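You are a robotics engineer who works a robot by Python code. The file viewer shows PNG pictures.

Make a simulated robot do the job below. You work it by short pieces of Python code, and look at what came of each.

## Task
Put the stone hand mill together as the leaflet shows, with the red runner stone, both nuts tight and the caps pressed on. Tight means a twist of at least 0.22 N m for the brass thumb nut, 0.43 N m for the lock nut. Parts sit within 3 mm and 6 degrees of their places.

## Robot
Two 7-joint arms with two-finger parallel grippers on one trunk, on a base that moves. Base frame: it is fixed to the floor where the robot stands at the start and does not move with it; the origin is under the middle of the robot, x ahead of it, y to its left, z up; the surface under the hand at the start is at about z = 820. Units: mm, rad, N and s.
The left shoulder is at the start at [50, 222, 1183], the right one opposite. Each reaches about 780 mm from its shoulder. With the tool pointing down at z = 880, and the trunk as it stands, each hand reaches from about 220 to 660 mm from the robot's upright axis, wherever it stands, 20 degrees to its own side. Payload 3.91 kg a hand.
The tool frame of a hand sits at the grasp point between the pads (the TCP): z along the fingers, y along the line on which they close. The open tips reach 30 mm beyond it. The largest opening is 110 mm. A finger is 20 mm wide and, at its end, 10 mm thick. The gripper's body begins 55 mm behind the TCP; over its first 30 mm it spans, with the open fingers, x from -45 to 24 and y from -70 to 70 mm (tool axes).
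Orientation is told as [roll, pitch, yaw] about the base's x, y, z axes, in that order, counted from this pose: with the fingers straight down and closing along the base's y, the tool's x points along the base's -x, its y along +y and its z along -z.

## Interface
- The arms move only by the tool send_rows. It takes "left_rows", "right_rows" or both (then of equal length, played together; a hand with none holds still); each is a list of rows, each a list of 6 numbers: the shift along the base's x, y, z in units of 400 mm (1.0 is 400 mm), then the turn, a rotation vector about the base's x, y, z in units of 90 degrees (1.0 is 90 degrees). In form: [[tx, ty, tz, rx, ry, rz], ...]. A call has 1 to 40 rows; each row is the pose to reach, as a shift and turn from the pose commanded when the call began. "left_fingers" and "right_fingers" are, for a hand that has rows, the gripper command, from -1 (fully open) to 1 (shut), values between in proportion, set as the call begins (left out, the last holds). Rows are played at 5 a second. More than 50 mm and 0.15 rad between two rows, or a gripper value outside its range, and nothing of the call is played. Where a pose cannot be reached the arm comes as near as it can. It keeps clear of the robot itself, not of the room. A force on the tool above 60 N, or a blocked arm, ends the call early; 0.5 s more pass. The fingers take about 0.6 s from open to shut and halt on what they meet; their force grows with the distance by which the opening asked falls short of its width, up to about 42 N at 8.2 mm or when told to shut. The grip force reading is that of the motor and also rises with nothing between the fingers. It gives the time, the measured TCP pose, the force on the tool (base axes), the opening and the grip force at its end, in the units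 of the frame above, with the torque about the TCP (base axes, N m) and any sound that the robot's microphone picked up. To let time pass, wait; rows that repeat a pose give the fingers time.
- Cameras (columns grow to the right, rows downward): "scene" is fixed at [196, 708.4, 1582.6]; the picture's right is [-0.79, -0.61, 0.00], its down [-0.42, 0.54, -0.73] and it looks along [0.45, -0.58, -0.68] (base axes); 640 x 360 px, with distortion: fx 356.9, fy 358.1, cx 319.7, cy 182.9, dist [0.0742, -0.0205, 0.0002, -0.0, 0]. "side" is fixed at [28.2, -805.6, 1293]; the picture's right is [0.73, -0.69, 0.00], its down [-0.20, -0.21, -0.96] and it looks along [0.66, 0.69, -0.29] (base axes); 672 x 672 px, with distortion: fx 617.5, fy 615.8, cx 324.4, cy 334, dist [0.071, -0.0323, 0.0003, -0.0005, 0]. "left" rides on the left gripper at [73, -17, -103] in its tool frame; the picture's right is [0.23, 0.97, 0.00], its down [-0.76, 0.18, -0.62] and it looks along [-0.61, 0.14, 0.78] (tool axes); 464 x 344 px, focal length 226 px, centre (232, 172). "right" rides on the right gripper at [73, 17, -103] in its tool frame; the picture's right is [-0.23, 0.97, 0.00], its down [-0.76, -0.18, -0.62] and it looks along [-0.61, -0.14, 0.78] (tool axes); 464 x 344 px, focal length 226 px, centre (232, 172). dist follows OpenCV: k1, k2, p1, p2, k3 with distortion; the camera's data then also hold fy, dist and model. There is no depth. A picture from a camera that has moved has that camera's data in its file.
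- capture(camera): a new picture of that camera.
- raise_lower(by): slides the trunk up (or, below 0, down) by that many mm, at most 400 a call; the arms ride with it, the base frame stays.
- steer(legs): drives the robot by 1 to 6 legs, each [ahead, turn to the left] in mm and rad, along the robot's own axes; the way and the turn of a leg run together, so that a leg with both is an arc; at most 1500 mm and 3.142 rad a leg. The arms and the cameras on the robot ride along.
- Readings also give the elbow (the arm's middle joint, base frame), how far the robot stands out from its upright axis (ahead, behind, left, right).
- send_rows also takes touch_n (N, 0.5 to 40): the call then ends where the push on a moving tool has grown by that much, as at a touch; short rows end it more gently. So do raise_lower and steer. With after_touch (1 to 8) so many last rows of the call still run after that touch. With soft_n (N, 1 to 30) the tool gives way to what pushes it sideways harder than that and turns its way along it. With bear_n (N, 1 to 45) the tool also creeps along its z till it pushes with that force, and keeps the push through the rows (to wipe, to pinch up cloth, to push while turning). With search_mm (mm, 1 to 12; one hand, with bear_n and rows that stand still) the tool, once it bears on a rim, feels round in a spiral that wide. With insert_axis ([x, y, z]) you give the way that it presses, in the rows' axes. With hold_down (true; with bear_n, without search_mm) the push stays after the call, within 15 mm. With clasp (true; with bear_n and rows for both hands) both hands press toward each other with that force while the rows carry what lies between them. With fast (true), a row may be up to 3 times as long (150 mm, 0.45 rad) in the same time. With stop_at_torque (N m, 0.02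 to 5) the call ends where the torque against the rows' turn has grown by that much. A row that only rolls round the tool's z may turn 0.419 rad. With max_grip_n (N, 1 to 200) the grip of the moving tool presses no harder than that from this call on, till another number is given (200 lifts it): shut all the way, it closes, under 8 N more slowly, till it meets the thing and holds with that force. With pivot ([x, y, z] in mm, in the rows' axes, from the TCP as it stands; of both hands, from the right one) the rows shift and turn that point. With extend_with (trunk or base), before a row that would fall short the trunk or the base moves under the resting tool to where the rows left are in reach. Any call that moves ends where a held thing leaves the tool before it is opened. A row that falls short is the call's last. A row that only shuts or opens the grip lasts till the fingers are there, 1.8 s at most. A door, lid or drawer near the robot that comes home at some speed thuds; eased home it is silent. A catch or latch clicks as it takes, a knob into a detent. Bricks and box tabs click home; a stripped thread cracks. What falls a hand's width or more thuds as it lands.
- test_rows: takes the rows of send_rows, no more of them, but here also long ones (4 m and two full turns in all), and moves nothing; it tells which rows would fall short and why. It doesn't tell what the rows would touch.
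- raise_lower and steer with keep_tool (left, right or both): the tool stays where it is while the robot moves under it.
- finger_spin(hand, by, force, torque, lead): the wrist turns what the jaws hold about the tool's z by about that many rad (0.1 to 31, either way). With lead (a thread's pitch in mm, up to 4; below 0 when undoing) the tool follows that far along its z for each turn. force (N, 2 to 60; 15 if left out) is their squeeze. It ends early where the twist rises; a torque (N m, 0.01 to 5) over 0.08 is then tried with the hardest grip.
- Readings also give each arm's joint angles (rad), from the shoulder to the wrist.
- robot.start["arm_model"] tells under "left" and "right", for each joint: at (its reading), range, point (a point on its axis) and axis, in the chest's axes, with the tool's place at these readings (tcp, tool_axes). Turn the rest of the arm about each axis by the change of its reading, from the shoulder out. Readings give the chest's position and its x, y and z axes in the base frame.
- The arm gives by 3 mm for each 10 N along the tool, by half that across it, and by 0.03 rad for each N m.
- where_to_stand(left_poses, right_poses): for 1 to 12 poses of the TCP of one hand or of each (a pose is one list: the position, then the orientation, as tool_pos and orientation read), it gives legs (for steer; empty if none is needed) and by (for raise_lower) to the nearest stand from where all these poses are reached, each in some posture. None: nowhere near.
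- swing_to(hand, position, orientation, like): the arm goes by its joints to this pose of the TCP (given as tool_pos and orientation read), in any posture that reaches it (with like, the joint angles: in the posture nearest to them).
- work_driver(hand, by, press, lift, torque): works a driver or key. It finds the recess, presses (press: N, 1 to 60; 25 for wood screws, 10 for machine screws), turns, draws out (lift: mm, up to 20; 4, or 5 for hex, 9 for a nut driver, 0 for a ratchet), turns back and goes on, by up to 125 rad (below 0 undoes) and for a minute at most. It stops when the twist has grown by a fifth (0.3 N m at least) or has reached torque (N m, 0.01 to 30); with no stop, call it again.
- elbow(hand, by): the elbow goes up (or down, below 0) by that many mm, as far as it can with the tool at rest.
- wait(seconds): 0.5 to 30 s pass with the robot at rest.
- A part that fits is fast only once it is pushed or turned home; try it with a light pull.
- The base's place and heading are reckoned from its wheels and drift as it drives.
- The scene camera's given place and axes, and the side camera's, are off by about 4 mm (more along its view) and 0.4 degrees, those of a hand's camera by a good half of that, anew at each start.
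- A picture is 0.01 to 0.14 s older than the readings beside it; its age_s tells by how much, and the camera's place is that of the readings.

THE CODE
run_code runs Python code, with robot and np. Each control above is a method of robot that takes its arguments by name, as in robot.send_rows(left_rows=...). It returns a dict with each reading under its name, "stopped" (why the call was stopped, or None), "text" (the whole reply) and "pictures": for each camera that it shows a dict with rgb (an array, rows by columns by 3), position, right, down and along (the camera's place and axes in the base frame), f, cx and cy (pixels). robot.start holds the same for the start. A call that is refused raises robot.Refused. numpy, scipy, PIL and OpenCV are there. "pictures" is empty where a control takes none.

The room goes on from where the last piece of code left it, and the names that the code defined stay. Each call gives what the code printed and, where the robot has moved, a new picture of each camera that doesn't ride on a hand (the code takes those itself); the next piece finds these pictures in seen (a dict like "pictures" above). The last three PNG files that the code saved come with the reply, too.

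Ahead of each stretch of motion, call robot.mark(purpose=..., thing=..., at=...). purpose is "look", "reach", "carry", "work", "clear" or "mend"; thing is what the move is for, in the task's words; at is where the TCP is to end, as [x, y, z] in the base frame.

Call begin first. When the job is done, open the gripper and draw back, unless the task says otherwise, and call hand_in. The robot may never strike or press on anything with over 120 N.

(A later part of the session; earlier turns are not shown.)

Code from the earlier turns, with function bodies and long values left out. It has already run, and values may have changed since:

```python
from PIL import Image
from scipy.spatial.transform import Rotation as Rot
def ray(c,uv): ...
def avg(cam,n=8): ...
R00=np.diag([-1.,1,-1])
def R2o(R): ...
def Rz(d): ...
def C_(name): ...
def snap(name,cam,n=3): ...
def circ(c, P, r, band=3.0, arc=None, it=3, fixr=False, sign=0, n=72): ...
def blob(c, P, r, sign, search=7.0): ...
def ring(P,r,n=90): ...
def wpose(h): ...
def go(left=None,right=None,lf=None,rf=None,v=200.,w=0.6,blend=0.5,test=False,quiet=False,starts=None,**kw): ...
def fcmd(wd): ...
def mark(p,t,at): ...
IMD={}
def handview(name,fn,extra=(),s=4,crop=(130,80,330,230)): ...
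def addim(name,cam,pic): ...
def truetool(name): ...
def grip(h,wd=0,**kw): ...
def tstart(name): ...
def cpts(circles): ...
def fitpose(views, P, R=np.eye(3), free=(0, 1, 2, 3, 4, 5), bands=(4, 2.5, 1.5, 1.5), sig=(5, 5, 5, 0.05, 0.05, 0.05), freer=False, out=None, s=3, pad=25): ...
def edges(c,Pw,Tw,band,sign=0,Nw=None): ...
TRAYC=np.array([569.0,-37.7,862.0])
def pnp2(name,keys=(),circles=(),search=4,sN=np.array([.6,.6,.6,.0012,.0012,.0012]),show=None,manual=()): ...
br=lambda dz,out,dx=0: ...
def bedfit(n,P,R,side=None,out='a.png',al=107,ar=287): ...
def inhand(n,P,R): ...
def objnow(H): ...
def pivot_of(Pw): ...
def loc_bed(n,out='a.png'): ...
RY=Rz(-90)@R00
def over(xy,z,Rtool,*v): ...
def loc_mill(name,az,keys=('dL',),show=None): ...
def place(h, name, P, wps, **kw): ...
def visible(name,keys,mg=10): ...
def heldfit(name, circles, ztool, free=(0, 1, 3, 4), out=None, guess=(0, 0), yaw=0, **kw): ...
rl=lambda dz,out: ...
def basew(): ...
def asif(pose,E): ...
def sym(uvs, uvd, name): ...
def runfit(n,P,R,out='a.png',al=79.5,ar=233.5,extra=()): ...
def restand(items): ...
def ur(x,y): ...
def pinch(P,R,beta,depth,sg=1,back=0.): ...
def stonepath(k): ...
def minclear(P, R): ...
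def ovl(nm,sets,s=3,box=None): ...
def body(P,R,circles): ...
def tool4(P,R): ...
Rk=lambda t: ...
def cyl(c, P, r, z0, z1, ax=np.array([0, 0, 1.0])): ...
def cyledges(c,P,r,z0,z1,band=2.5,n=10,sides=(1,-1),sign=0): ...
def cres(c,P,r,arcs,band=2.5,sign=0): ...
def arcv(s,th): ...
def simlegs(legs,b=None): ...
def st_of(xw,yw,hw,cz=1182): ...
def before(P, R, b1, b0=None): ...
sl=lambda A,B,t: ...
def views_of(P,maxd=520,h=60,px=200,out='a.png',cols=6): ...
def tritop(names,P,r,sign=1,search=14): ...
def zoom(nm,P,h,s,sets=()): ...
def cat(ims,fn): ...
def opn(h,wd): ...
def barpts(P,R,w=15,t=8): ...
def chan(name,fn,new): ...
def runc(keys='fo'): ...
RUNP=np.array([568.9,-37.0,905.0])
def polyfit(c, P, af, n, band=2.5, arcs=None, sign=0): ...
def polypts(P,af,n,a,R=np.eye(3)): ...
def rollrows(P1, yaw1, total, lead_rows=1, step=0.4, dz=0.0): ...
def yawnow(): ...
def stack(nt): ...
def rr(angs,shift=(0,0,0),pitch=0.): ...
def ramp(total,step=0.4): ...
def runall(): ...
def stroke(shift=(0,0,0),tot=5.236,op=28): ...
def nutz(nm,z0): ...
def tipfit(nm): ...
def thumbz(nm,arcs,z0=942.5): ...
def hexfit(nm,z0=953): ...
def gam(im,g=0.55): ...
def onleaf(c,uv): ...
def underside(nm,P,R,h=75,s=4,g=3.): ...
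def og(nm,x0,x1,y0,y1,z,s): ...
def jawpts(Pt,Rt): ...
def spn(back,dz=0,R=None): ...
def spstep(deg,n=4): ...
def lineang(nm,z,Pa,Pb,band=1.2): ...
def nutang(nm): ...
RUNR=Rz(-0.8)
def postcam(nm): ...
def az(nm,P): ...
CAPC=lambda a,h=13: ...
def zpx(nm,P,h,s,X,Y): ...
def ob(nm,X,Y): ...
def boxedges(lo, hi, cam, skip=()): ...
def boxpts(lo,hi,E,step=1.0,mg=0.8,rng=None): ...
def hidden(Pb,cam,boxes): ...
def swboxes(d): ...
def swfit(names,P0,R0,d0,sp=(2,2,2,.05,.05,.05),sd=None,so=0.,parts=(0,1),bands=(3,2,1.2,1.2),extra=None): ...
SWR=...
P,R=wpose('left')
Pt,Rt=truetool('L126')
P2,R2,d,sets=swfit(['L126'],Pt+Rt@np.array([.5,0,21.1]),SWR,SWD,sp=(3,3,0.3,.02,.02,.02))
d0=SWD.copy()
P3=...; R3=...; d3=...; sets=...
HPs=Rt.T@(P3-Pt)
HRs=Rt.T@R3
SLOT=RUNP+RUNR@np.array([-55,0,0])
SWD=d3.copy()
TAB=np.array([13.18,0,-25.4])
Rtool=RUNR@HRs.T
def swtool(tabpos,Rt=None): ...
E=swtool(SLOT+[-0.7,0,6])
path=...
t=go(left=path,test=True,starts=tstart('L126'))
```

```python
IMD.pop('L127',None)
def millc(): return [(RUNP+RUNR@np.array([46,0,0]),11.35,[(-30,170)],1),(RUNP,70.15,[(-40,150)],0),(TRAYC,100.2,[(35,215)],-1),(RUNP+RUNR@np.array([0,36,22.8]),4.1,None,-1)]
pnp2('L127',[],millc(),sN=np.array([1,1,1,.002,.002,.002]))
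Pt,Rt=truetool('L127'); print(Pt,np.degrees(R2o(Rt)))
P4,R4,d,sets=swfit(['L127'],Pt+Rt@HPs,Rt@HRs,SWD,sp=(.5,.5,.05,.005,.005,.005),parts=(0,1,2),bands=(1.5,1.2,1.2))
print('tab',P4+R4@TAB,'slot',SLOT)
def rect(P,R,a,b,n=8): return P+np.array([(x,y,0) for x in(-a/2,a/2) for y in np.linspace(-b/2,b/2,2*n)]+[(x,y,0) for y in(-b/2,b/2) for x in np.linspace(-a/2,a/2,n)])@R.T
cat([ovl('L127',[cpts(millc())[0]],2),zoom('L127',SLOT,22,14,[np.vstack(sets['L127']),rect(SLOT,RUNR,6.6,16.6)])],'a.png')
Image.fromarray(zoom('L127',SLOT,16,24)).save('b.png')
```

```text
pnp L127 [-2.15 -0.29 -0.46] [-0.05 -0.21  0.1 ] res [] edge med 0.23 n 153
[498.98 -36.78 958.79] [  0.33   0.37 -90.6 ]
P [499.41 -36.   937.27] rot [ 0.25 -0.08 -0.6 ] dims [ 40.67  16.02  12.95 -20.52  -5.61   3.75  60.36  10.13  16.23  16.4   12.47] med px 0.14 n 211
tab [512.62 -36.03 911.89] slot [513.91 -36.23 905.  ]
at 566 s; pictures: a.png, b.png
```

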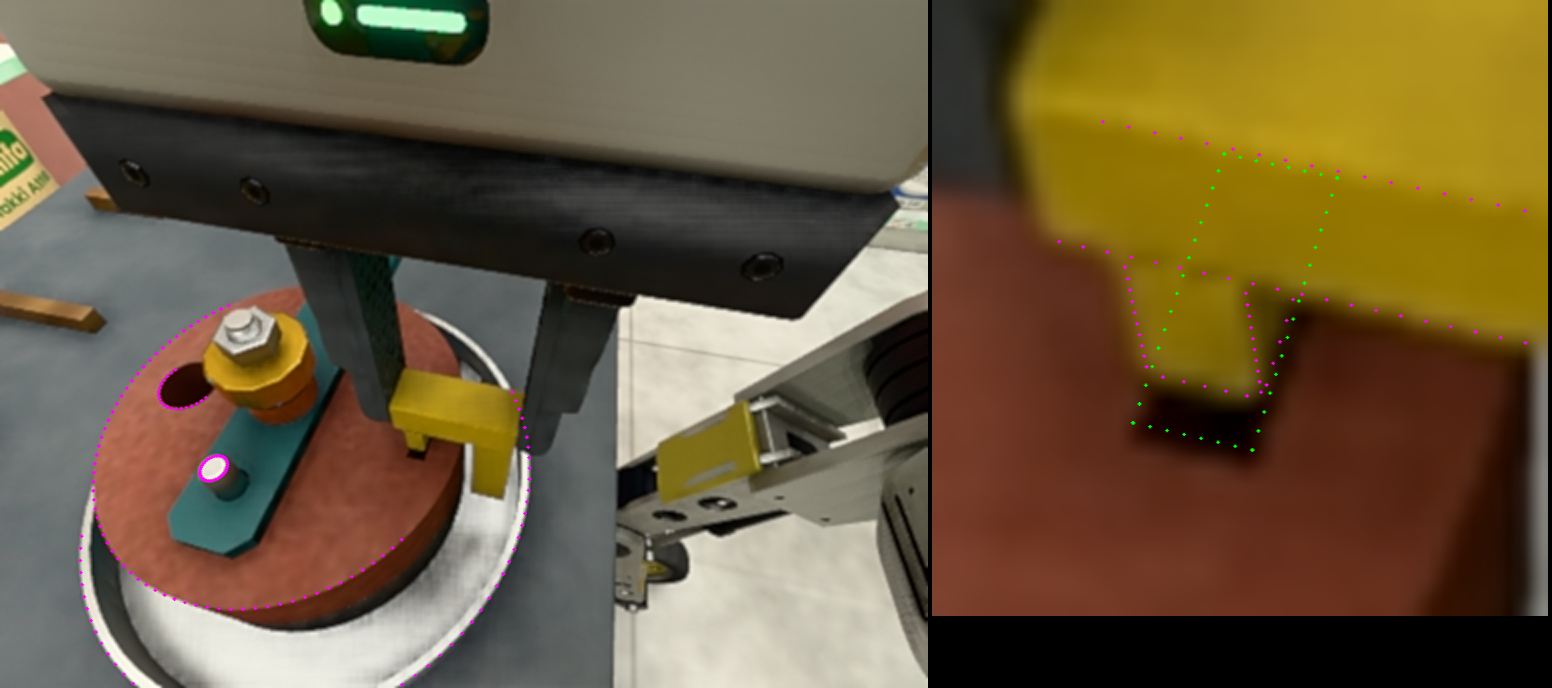

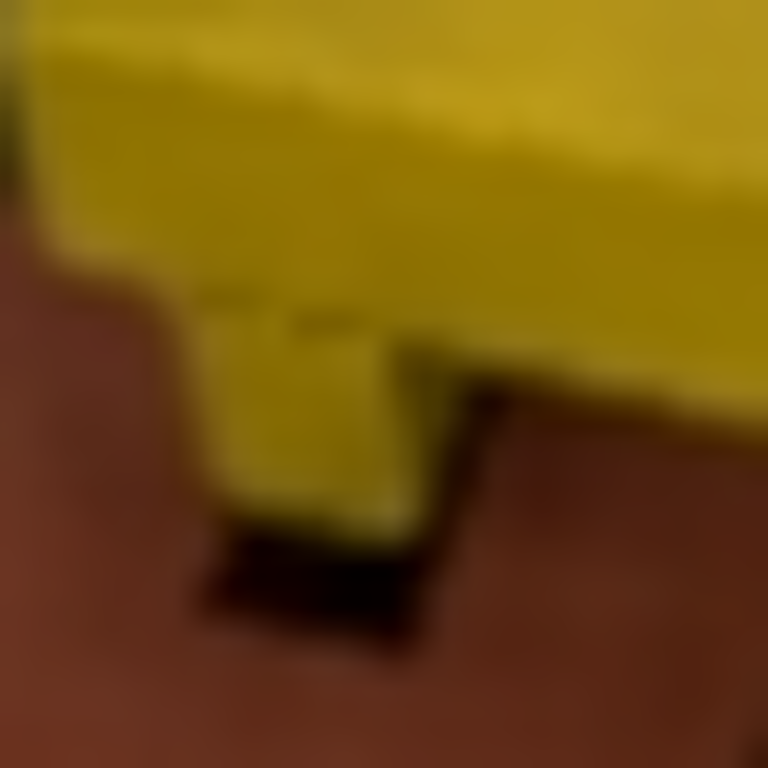

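```python
def slotoff(nm):
    c=C_(nm); out=[]
    for p,t,n in((np.c_[np.linspace(-2,2,7),np.full(7,8.3),np.zeros(7)],[1,0,0],[0,1,0]),(np.c_[np.full(7,-3.3),np.linspace(3,7,7),np.zeros(7)],[0,1,0],[-1,0,0]),(np.c_[np.full(4,3.3),np.linspace(6,7.3,4),np.zeros(4)],[0,1,0],[1,0,0])):
        Pw=SLOT+p@RUNR.T; T=np.tile(RUNR@t,(len(p),1)); N=np.tile(RUNR@n,(len(p),1))
        eu,en,ok=edges(c,Pw,T,1.5,-1,Nw=N); Q=np.array([c['position']+ray(c,u)*(905-c['position'][2])/ray(c,u)[2] for u in eu]); out.append(np.median(((Q-SLOT)@RUNR)[ok]@np.abs(n)))
    return np.array(out)
print(slotoff('L127'),[slotoff(n).round(2) for n in('L79','L80','L89','L71')])
so=slotoff('L127'); TG=SLOT+np.array([(so[1]+so[2])/2,so[0]-8.3,0]); print(TG)
T4=P4+R4@TAB
mark('carry','yellow sweeper',Pt+TG-T4+[0,0,-12.5])
r=place('left','L127',T4,[(TG+[0,0,3.5],12),(TG+[0,0,-3],7),(TG+[0,0,-14.5],16)],touch_n=4)
snap('L128','left',5); snap('R128','right'); IMD['R128']=IMD['R57'].copy()
IMD['L128']=IMD['L127'].copy()
cat([zoom('L128',SLOT,35,8),zoom('R128',SLOT,50,6)],'a.png')
```

```text
[ 9.01 -3.98  3.16] [array([ 8.42, -3.55,  3.17]), array([ 8.52, -3.3 ,  3.26]), array([ 8.87, -3.57,  3.15]), array([ 8.35, -3.6 ,  3.15])]
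[513.49 -35.52 905.  ]
STOPPED: stopped in row 13 (left hand): the force on the tool changed by as much as was asked; the commanded pose now lies on the row's line, as far along as the tool got
left: W[500.6  -37.27 938.  ] rpy[  0.23   0.29 -90.82] F[0.5, -0.5, -0.5] T[-0.01, 0.0, -0.01] open 40.0 gf 23.4 q[ 1.37  0.38 -1.6   2.24  1.36 -1.61  0.26] el[ 559.  255. 1124.]
  | left joints allow a turn about the tool's z of: [3.316, -2.793]
  | stops so far: 1
  | stopped in row 13 (left hand): the force on the tool changed by as much as was asked; the commanded pose now lies on the row's line, as far along as the tool got
t 569.5 base [239.4, -69.9, 0.023] chest [237.6, -68.9, 1180.8]
at 570 s; pictures: scene, side, a.png
```

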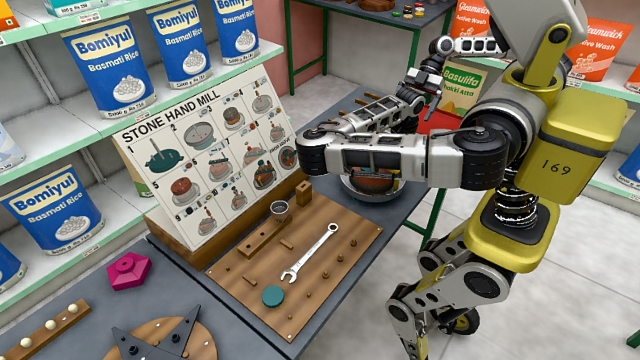

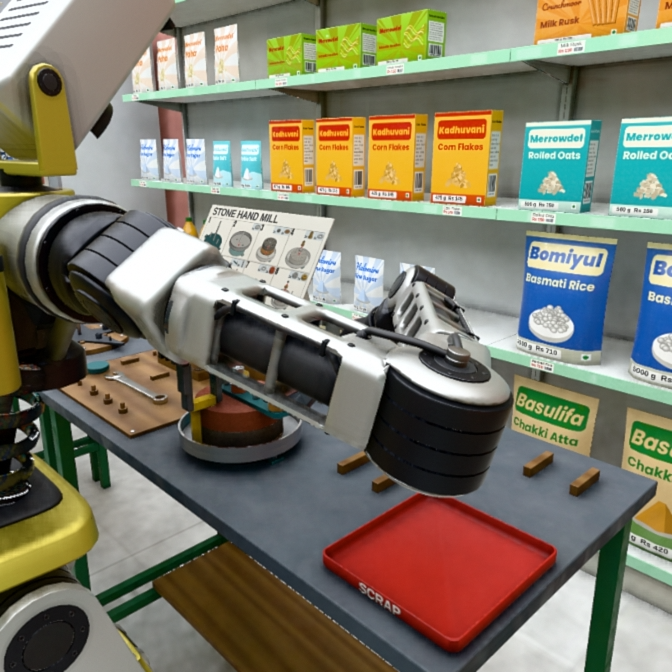

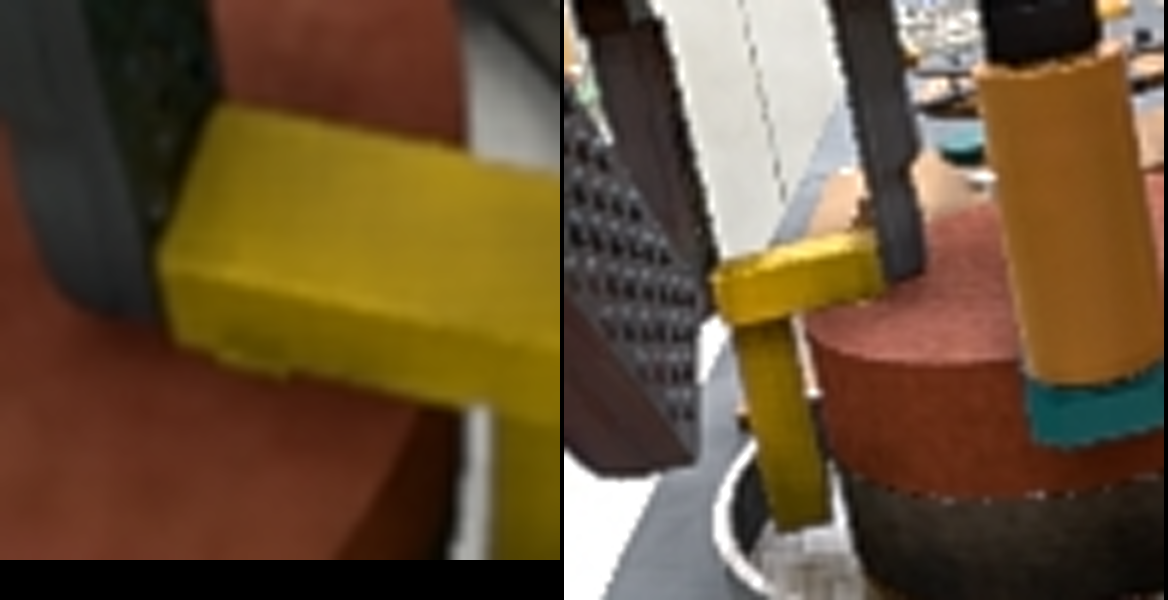

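```python
L=views_of((678,260,880),maxd=420,h=45,px=220,out='a.png',cols=7)
L2=views_of((540,435,835),maxd=420,h=40,px=200,out='b.png',cols=7)
```

```text
l7 [ 497.   45. 1104.] 360 True
l8 [ 495.   44. 1100.] 358 True
l31 [587. 324. 988.] 155 True
l32 [585. 324. 961.] 139 False
l33 [586. 322. 962.] 138 False
l34 [587. 322. 979.] 148 False
l39 [581. 265. 999.] 154 True
L57 [ 652.  419. 1077.] 255 True
L69 [449. 303. 991.] 258 True
L72 [476. 417. 983.] 276 True
L81 [ 621.  -95. 1074.] 409 False
L90 [ 625.  -93. 1084.] 411 False
L91 [ 624.  -93. 1082.] 410 False
L92 [ 624.  -93. 1079.] 409 False
L112 [ 661.  523. 1029.] 245 True
L113 [661. 521. 993.] 217 True
at 570 s; pictures: a.png, b.png
```

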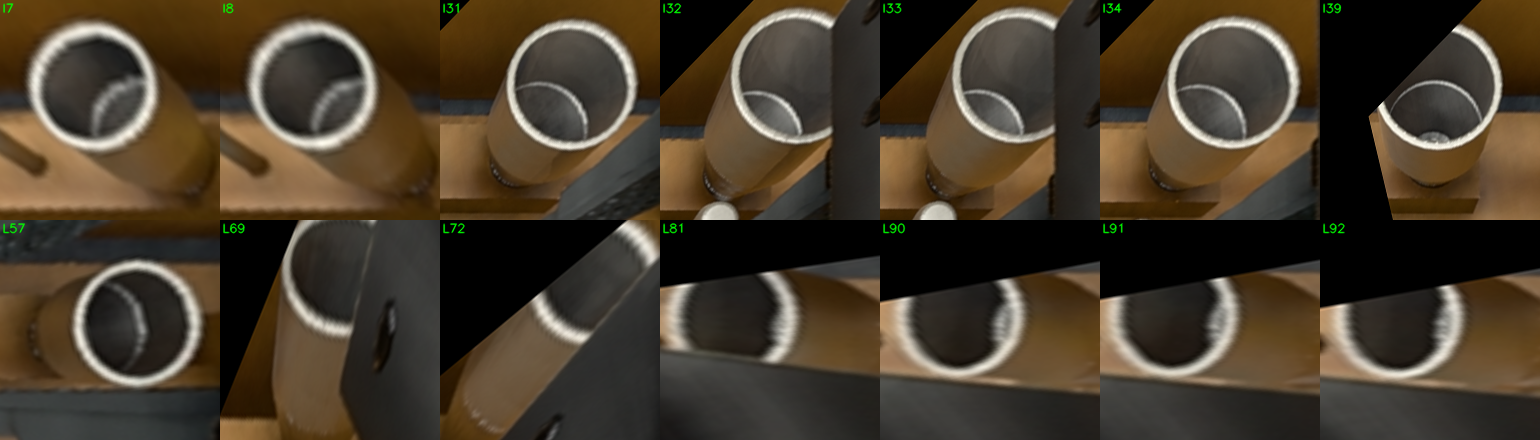

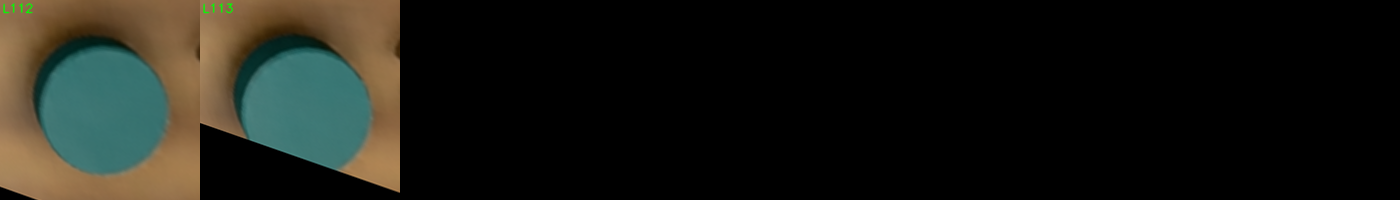

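```python
H0=np.array([678,260,875.])
cat([zoom('l31',H0,85,3),zoom('L57',H0,45,6),zoom('r47',H0,35,8)],'a.png')
cat([zoom('l39',H0,85,3),zoom('l7',H0,40,7),zoom('L69',H0,60,4)],'b.png')
for z in(885,889,893):
    print(z,[ (n,)+tuple(np.round(v,2) for v in circ(C_(n),np.array([678,260,z]),23.5,5.,sign=-1)) for n in('l7','l31','L57','r47')])
```

```text
885 [('l7', array([683.34, 262.31, 885.  ]), np.float64(25.22), np.float64(0.23)), ('l31', array([681.66, 257.07, 885.  ]), np.float64(22.59), np.float64(0.41)), ('L57', array([679.09, 257.3 , 885.  ]), np.float64(21.37), np.float64(0.46)), ('r47', array([680.22, 257.54, 885.  ]), np.float64(18.51), np.float64(0.75))]
889 [('l7', array([679.93, 258.35, 889.  ]), np.float64(24.75), np.float64(0.23)), ('l31', array([680.03, 257.53, 889.  ]), np.float64(24.23), np.float64(0.11)), ('L57', array([679.42, 256.88, 889.  ]), np.float64(24.38), np.float64(0.14)), ('r47', array([681.12, 258.81, 889.  ]), np.float64(25.02), np.float64(0.85))]
893 [('l7', array([676.53, 254.38, 893.  ]), np.float64(24.29), np.float64(0.23)), ('l31', array([676.28, 260.2 , 893.  ]), np.float64(23.25), np.float64(0.11)), ('L57', array([678.84, 260.33, 893.  ]), np.float64(23.86), np.float64(0.13)), ('r47', array([679.64, 256.93, 893.  ]), np.float64(18.35), np.float64(0.88))]
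at 570 s; pictures: a.png, b.png
```

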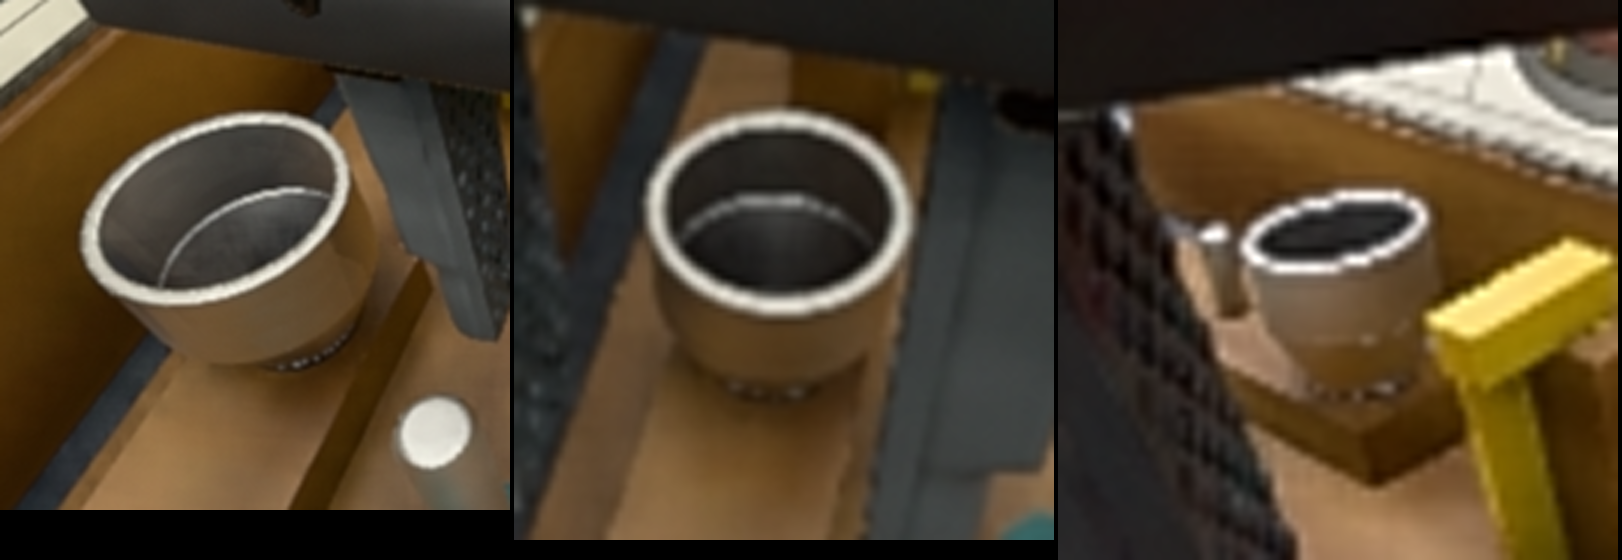

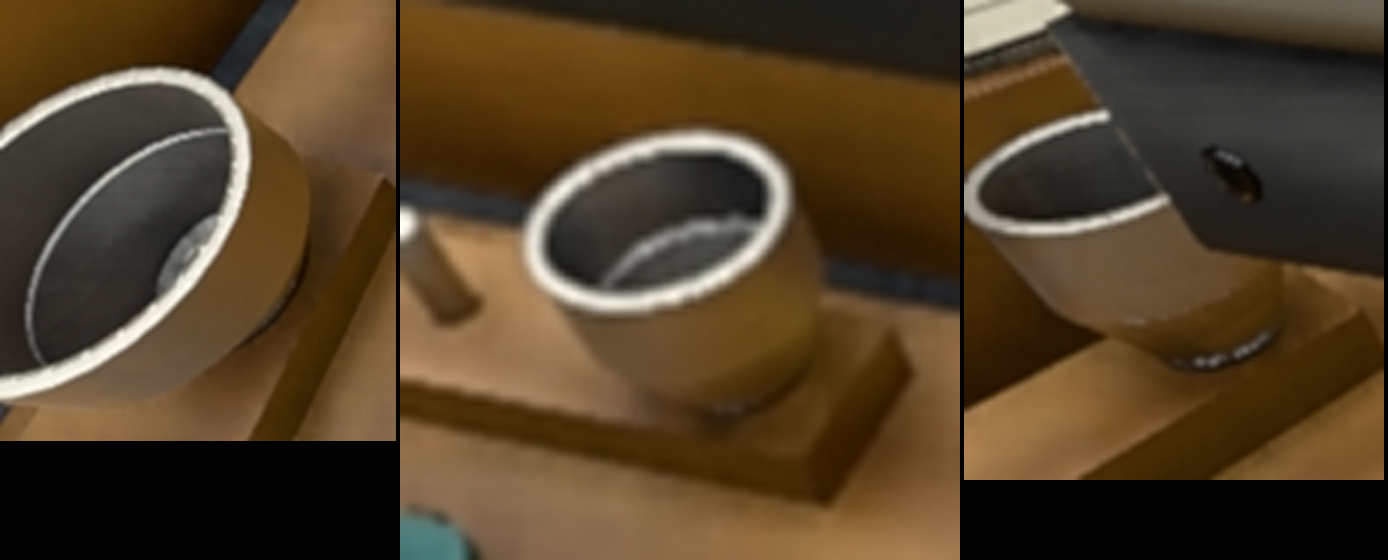

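```python
HOPP=np.array([679.7,257.6,889.3])
HV=HOPP+[-1,0,44]
P,R=wpose('left')
path=[(P+[0,0,30],R,110),(np.array([535,55,992.]),Rz(25)@RY),(np.array([655,230,975.]),Rz(82)@RY),(HV+[0,0,20],R00),(HV,R00,110)]
t=go(left=path,test=True,w=0.7)
if 'every row is in reach' in t['text']:
    mark('clear','yellow sweeper',P+[0,0,30])
    opn('left',54)
    mark('reach','hopper',HV)
    r=go(left=path,v=220,w=0.7,lf=fcmd(66))
    snap('L129','left'); snap('R129','right'); IMD['R129']=IMD['R57'].copy()
    cat([ovl('L129',[ring(HOPP,24.2)],2),zoom('R129',SLOT,50,6)],'a.png')
```

```text
17 rows: every row is in reach
open 53.8 [-0.2, 0.4, 0.1] None
left: W[678.39 258.02 933.  ] rpy[0.06 0.11 0.22] F[-1.0, 0.8, -0.3] T[-0.02, 0.02, -0.02] open 66.1 gf 0.1 q[ 1.33  1.09 -1.44  1.71  1.45 -1.5   0.61] el[ 429.  415. 1146.]
  | left joints allow a turn about the tool's z of: [3.491, -2.269]
  | stops so far: 1
t 574.3 base [239.4, -69.9, 0.023] chest [237.6, -68.9, 1181.2]
at 574 s; pictures: scene, side, a.png
```

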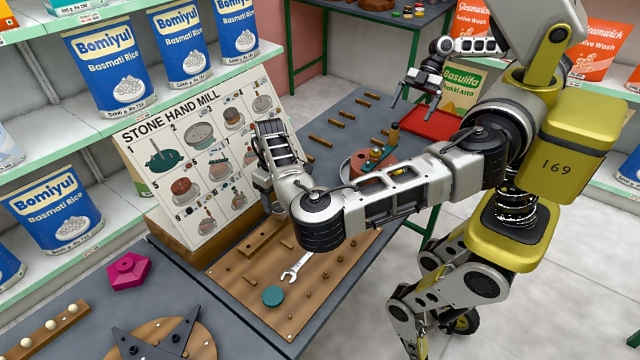

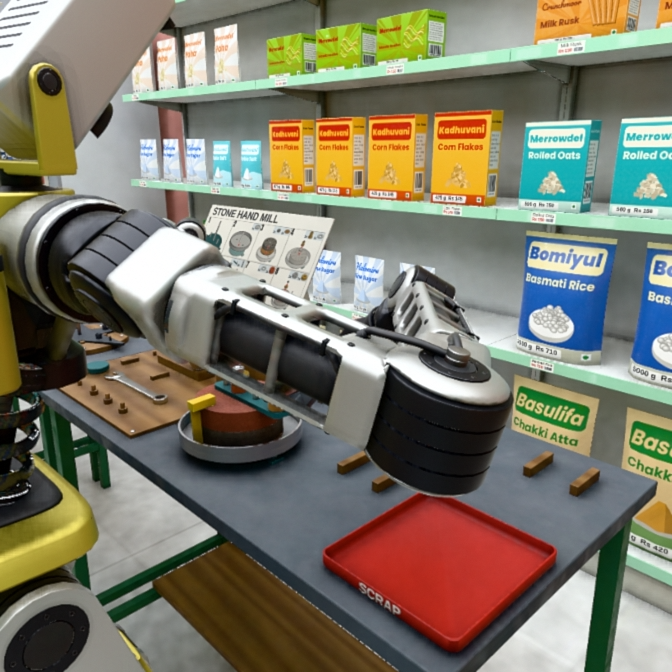

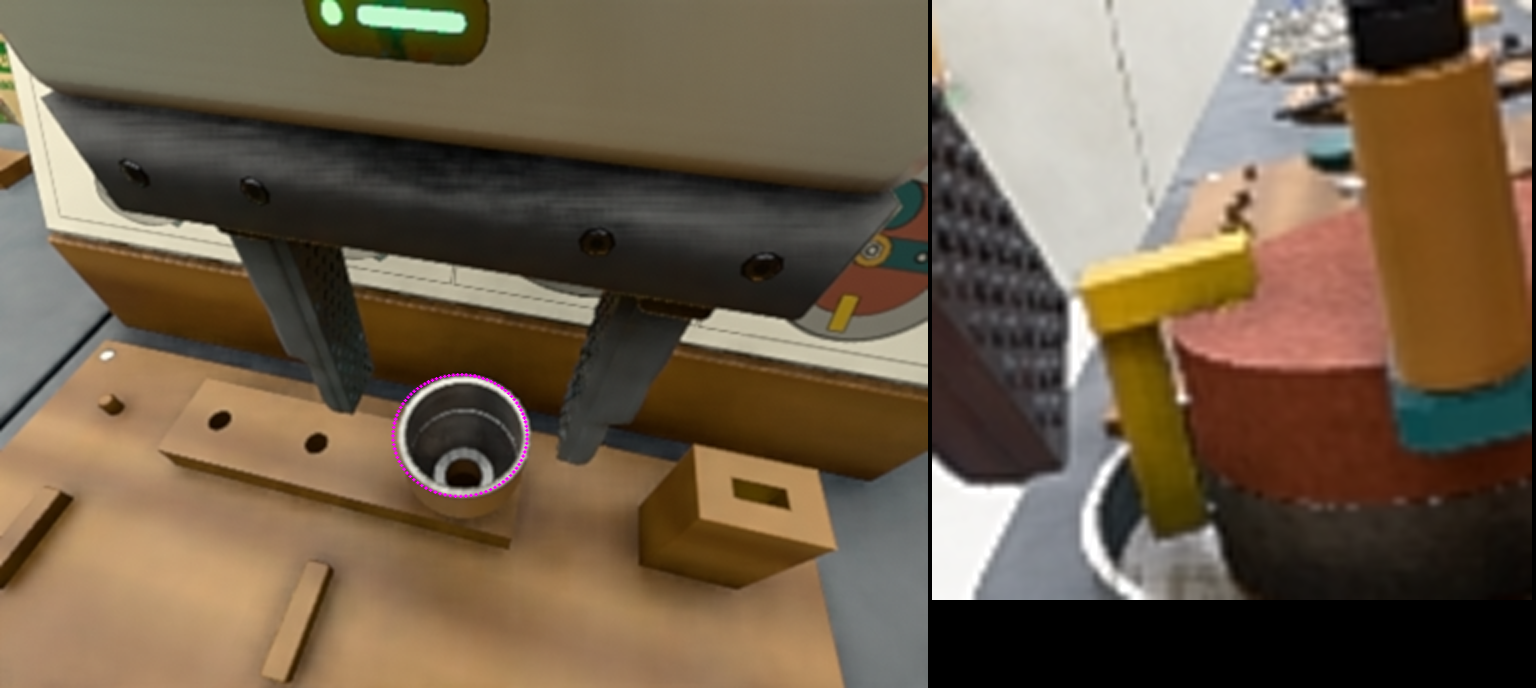

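```python
c=C_('L129')
Po,ro,e=circ(c,HOPP,24.2,2.5,sign=-1); Pi,ri,e2=circ(c,Po,20.8,1.5,sign=1); print(Po,ro,e,Pi,ri,e2)
for z in(838,841,844,847):
    q=blob(c,np.array([Po[0],Po[1],z]),7.5,-1,6); print(z,circ(c,q,7.5,2,arc=(-100,100),sign=1),circ(c,q,12.5,2,arc=(-90,90),sign=-1))
for z in(862,865,868): print(z,circ(c,np.array([Po[0],Po[1],z]),20.3,2,arc=(-80,80),sign=1))
Image.fromarray(zoom('L129',HOPP,45,9)).save('a.png')
```

```text
[679.68 256.15 889.3 ] 23.82706881463902 0.09456426089399272 [679.35 256.12 889.3 ] 21.140535911358143 0.06561997853739143
838 (array([683.64, 257.06, 838.  ]), np.float64(8.578070702972829), 0.047299391121501166) (array([683.78, 257.09, 838.  ]), np.float64(13.50214729334943), 0.09583790764864553)
841 (array([682.45, 256.79, 841.  ]), np.float64(8.448645117662618), 0.04660535510199715) (array([682.59, 256.81, 841.  ]), np.float64(13.297939875076793), 0.09443128546162871)
844 (array([681.26, 256.51, 844.  ]), np.float64(8.319221868268183), 0.04591307960258817) (array([681.4 , 256.53, 844.  ]), np.float64(13.09372350904159), 0.09302204430251404)
847 (array([680.08, 256.24, 847.  ]), np.float64(8.189800298430377), 0.045218216518478904) (array([680.21, 256.26, 847.  ]), np.float64(12.889482457097388), 0.09160855233191523)
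862 (array([681.45, 256.63, 862.  ]), np.float64(21.41373555919752), 0.07456600463303431)
865 (array([680.14, 256.33, 865.  ]), np.float64(21.038949355140744), 0.07310516792740884)
868 (array([678.82, 256.02, 868.  ]), np.float64(20.676289205252257), 0.07186266982464318)
at 574 s; pictures: a.png
```

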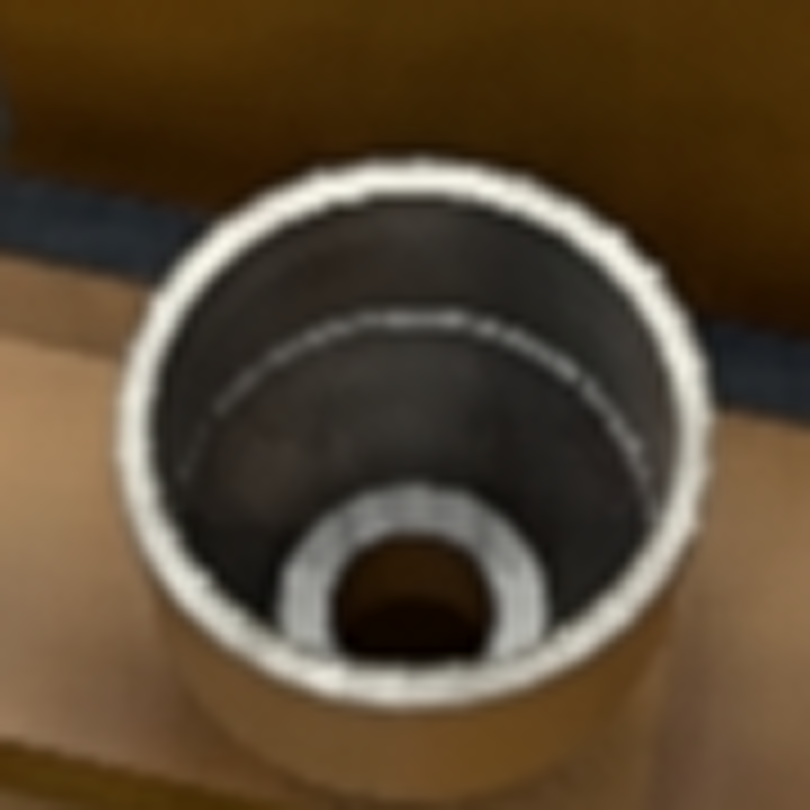

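```python
HC=np.array([679.5,256.15,889.3])
G=HC+[0,0,12.]
mark('reach','hopper',G)
r=go(left=[(G,R00)],v=80,starts=tstart('L129'),touch_n=None) if False else go(left=[(G,R00)],v=80,starts=tstart('L129'))
r=grip('left',0,max_grip_n=25)
P,R=wpose('left')
FEED=RUNP+RUNR@np.array([46,0,0])
mark('carry','hopper',FEED+[0,0,57])
r=go(left=[(P+[0,0,6],R,25),(P+[0,0,34],R,70)],touch_n=8)
snap('L130','left',5); snap('R130','right',5); IMD['R130']=IMD['R57'].copy(); addim('sc130','scene',avg('scene',3))
HOPC=[((0,0,0),23.85,None,-1),((0,0,0),21.1,None,1),((0,0,-41.),8.15,(-100,100),1),((0,0,-41.),12.8,(-90,90),-1)]
Pt,Rt=truetool('L130')
Ph,Rh=fitpose([('L130',HOPC)],Pt+Rt@np.array([0,0,12.]),np.eye(3),free=(0,1,3,4),bands=(3,2,1.2,1.2),sig=(3,3,1,.02,.02,.05),out='a.png')
print(Rt.T@(Ph-Pt))
cat([zoom('R130',Ph-[0,0,25],25,10),zoom('sc130',Ph-[0,0,25],30,8)],'b.png')
```

```text
left: W[679.76 256.   901.4 ] rpy[0.06 0.11 0.11] F[-0.4, 0.1, -0.4] T[-0.02, 0.0, -0.02] open 66.1 gf 0.1 q[ 1.27  1.07 -1.46  1.68  1.41 -1.43  0.61] el[ 429.  410. 1136.]
  | left joints allow a turn about the tool's z of: [3.491, -2.443]
  | stops so far: 1
t 575.8 base [239.4, -69.9, 0.023] chest [237.6, -68.9, 1181.2]
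left: W[679.45 255.8  901.4 ] rpy[ 0.17 -0.23 -0.24] F[0.0, 0.1, 0.0] T[-0.02, -0.01, -0.01] open 47.2 gf 24.6 q[ 1.26  1.07 -1.46  1.69  1.4  -1.43  0.61] el[ 429.  412. 1134.]
  | left_mean force: [0.05, -0.38, 0.1]
  | right_mean force: [-0.34, 0.07, 0.03]
  | left joints allow a turn about the tool's z of: [3.491, -2.443]
  | stops so far: 1
t 576.9 base [239.4, -69.9, 0.023] chest [237.6, -68.9, 1181.2]
left: W[678.76 256.12 936.1 ] rpy[ 0.17 -0.23 -0.24] F[-0.4, -0.5, -0.3] T[0.01, 0.0, 0.01] open 47.2 gf 25.3 q[ 1.32  1.09 -1.42  1.72  1.44 -1.51  0.61] el[ 427.  410. 1144.]
  | left joints allow a turn about the tool's z of: [3.491, -2.269]
  | stops so far: 1
t 578.9 base [239.4, -69.9, 0.023] chest [237.6, -68.9, 1181.2]
fit [679.84 256.12 923.9 ] rot [ 0.28 -0.27 -0.  ] n 105 med 0.15 
[-0.47 -0.08 12.  ]
at 579 s; pictures: scene, side, a.png, b.png
```

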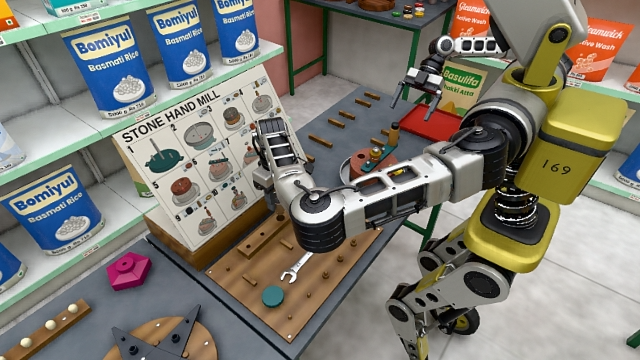

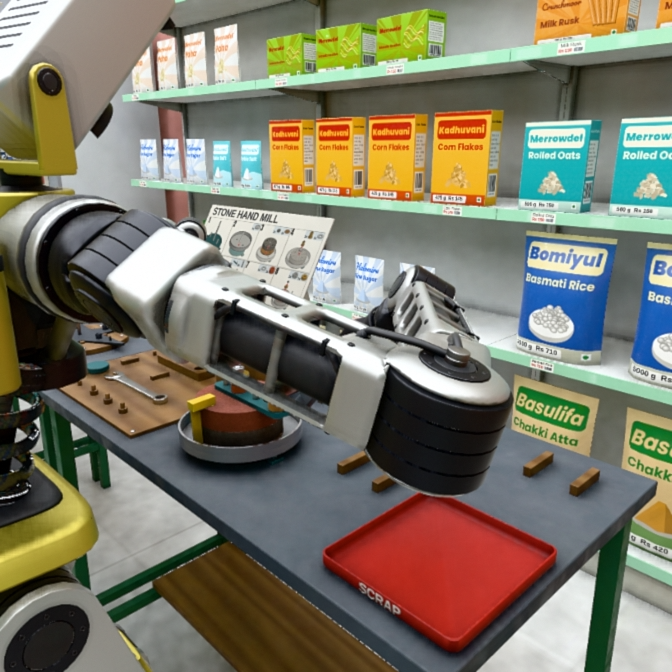

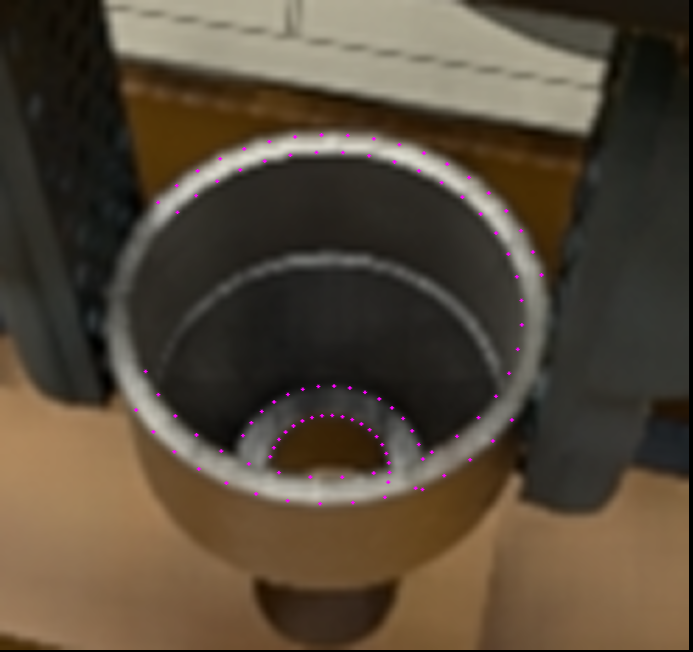

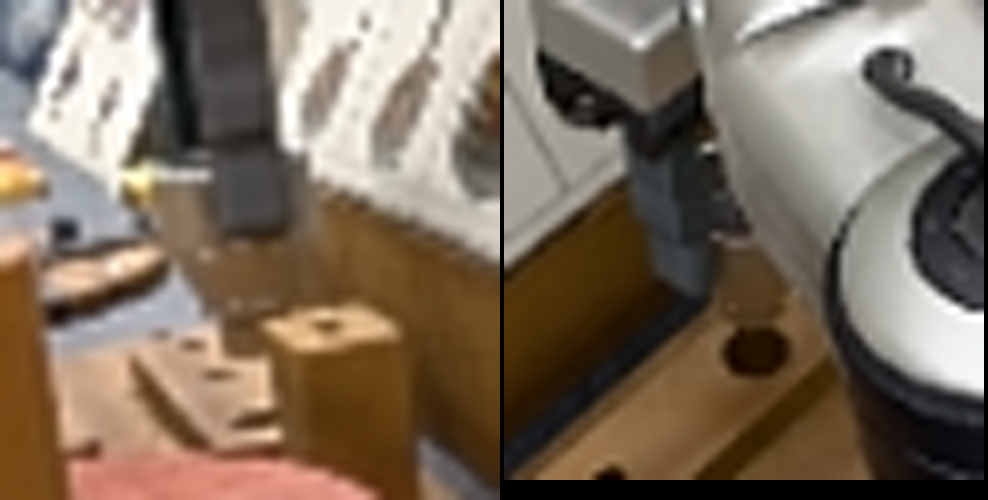

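```python
HP=Rt.T@(Ph-Pt); HR=Rt.T@Rh
Rtool=Rh.T@Rt
path=[(np.array([672,235,975.]),Rt),(np.array([640,70,1008.]),Rtool),over(FEED[:2]+[2,2],992,Rtool,150),over(FEED[:2],970,Rtool,70)]
t=go(left=path,test=True,starts=tstart('L130'))
if 'every row is in reach' in t['text']:
    r=go(left=path,v=210,starts=tstart('L130'))
    snap('L131','left',5); snap('R131','right',5); IMD['R131']=IMD['R57'].copy()
    cat([ovl('L131',[],2),zoom('R131',FEED+[0,0,20],40,8)],'a.png')
```

```text
14 rows: every row is in reach
left: W[614.51 -37.53 982.3 ] rpy[-0.11 -0.06 -0.12] F[0.6, -0.8, 0.3] T[0.0, -0.02, 0.0] open 47.2 gf 24.9 q[ 1.46  0.39 -1.47  1.86  1.49 -1.66  1.46] el[ 563.  256. 1148.]
  | left joints allow a turn about the tool's z of: [4.363, -1.571]
  | stops so far: 1
t 581.8 base [239.4, -69.9, 0.023] chest [237.1, -68.5, 1177.9]
at 582 s; pictures: scene, side, a.png
```

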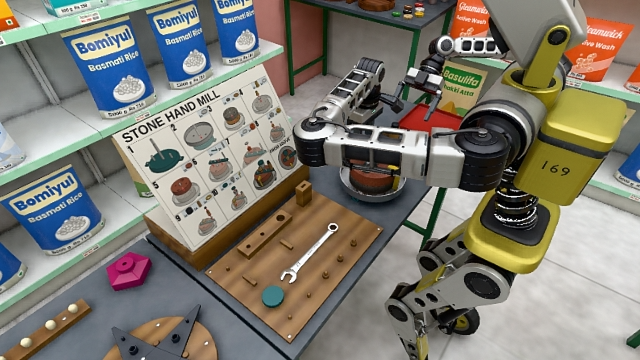

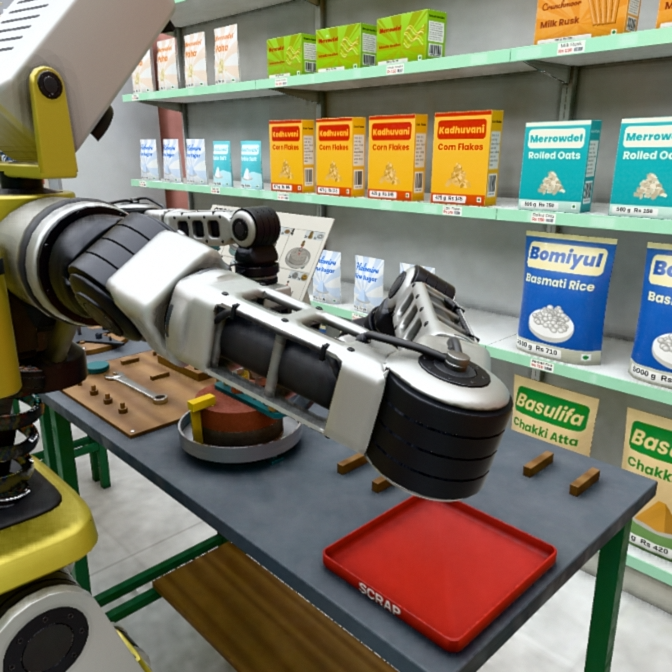

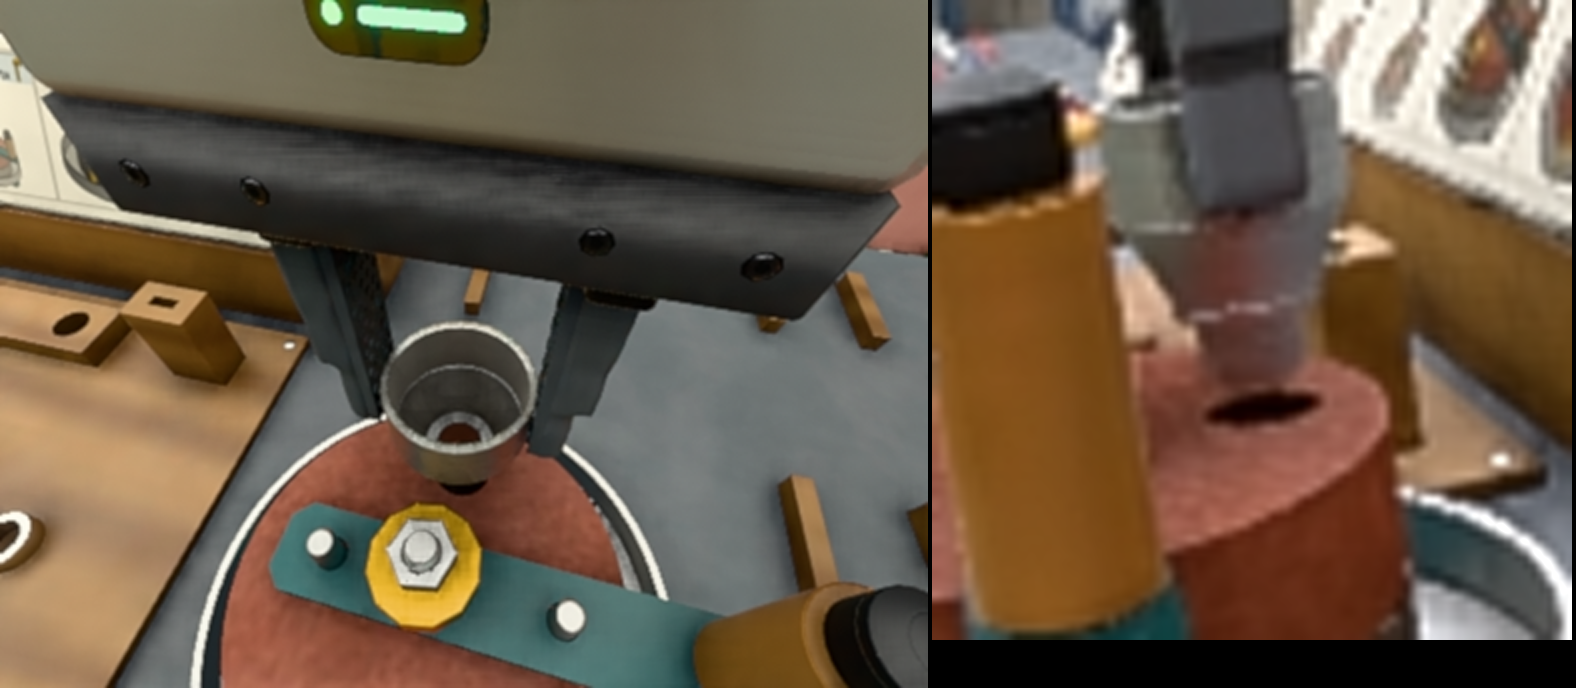

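```python
IMD.pop('L131',None)
def millc2(): return [(FEED,11.35,[(130,225)],1),(RUNP,70.15,[(28,125),(-70,-30)],0),(TRAYC,100.2,[(35,115),(-72,-35)],-1),(RUNP+RUNR@np.array([0,36,22.8]),4.1,None,-1),(RUNP+RUNR@np.array([0,-46,22.8]),4.1,None,-1)]
pnp2('L131',[],millc2(),sN=np.array([1,1,.7,.002,.002,.002]))
Pt,Rt=truetool('L131'); print(Pt,np.degrees(R2o(Rt)))
Ph,Rh=fitpose([('L131',HOPC)],Pt+Rt@HP,Rt@HR,free=(0,1,3,4),bands=(2,1.2,1.2),sig=(3,3,1,.02,.02,.05))
print(Rt.T@(Ph-Pt),'spigot',Ph+Rh@[0,0,-57],'feed',FEED,circ(C_('L131'),FEED,11.35,1.5,arc=(130,225),fixr=True,sign=1))
cat([ovl('L131',[cpts(millc2())[0],body(Ph,Rh,HOPC)],2),zoom('L131',FEED+[0,0,15],35,9,[ring(FEED,11.35,40),ring(Ph+Rh@[0,0,-57],11,40)])],'a.png')
Image.fromarray(zoom('R131',FEED+[0,0,20],30,12,[ring(FEED,11.35,30),ring(Ph+Rh@[0,0,-57],11,30),ring(Ph+Rh@[0,0,-43],13,30),ring(Ph,23.8,40)])).save('b.png')
```

```text
pnp L131 [-1.07  0.08  0.27] [-0.16 -0.6   0.2 ] res [] edge med 0.19 n 157
[614.79 -37.14 981.41] [0.26 0.15 0.43]
fit [615.19 -37.12 969.41] rot [0.28 0.14 0.67] n 107 med 0.12 
[-0.44 -0.04 12.  ] spigot [615.05 -36.84 912.41] feed [614.9  -37.64 905.  ] (array([614.72, -38.18, 905.  ]), 11.35, 0.05504335891381906)
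at 582 s; pictures: a.png, b.png
```

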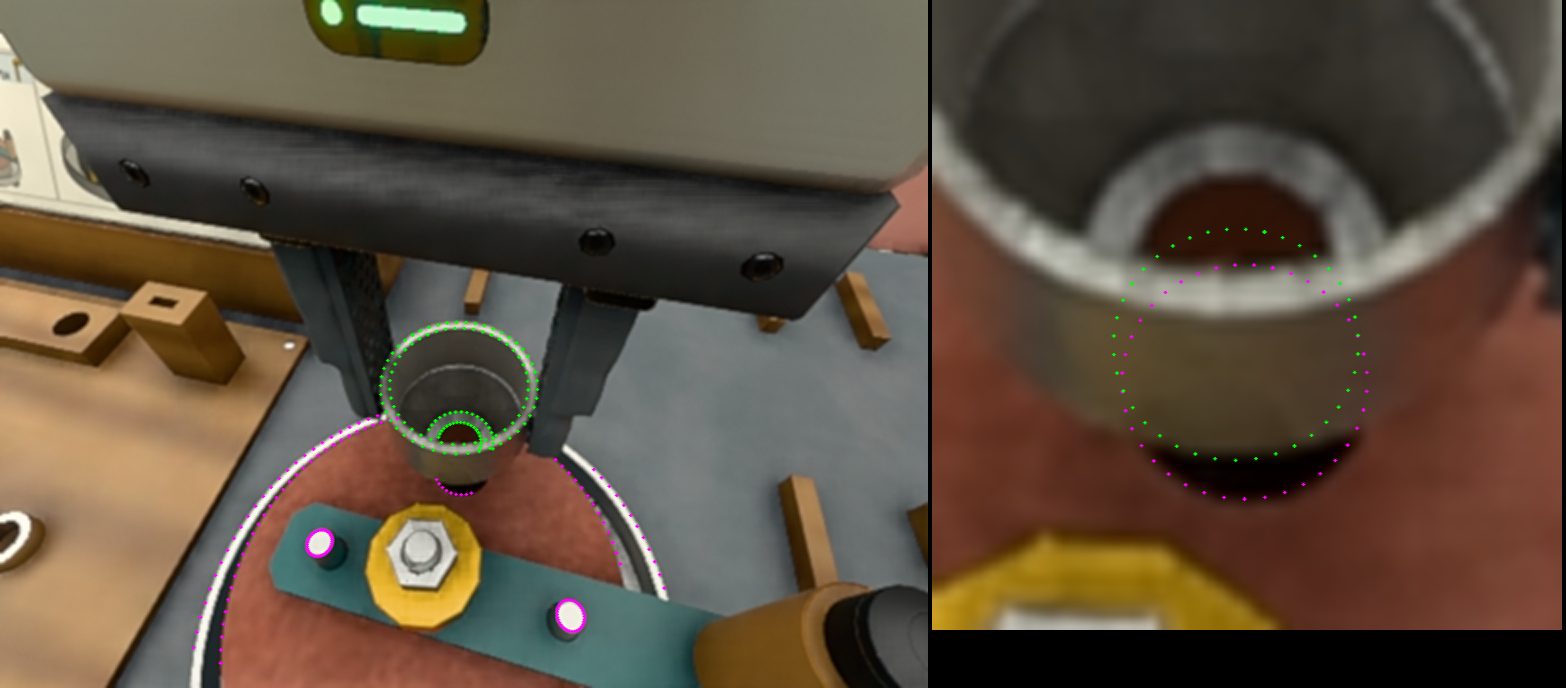

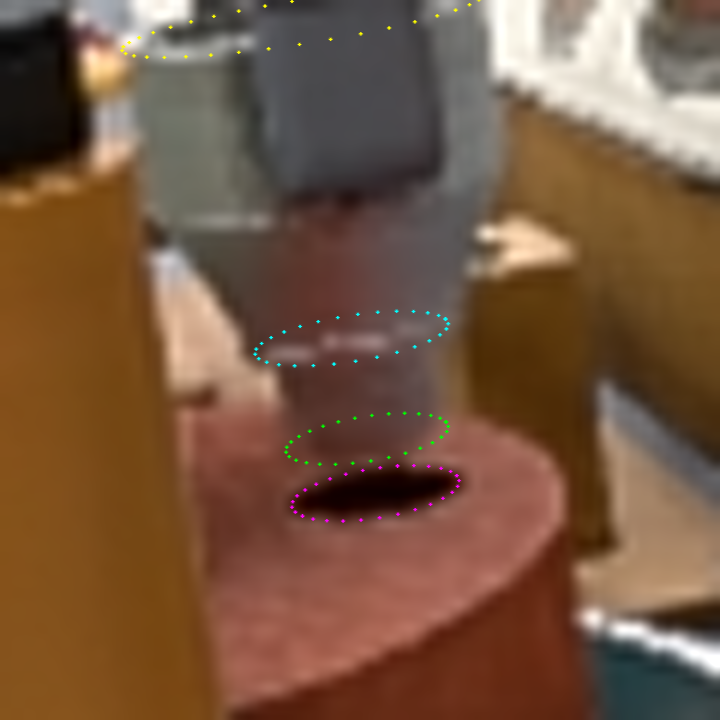

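```python
Sp=Ph+Rh@np.array([0,0,-57.]); TG=np.array([614.8,-37.9,905.])
mark('carry','hopper',[614.5,-38,960])
r=place('left','L131',Sp,[(TG+[0,0,3.5],12),(TG+[0,0,-3],8),(TG+[0,0,-16.5],16)],touch_n=4)
snap('L132','left',5); snap('R132','right',5); IMD['R132']=IMD['R57'].copy(); IMD['L132']=IMD['L131'].copy()
cat([ovl('L132',[],2),zoom('R132',FEED+[0,0,20],40,8)],'a.png')
```

```text
STOPPED: stopped in row 13 (left hand): the force on the tool changed by as much as was asked; the commanded pose now lies on the row's line, as far along as the tool got
left: W[613.6  -38.31 960.6 ] rpy[-0.   -0.06 -0.12] F[0.3, -0.6, 1.2] T[0.0, -0.01, -0.03] open 47.2 gf 24.6 q[ 1.42  0.39 -1.5   1.86  1.44 -1.62  1.45] el[ 559.  253. 1139.]
  | left joints allow a turn about the tool's z of: [4.363, -1.571]
  | stops so far: 1
  | stopped in row 13 (left hand): the force on the tool changed by as much as was asked; the commanded pose now lies on the row's line, as far along as the tool got
t 585.0 base [239.4, -69.9, 0.023] chest [237.0, -68.5, 1177.9]
at 585 s; pictures: scene, side, a.png
```

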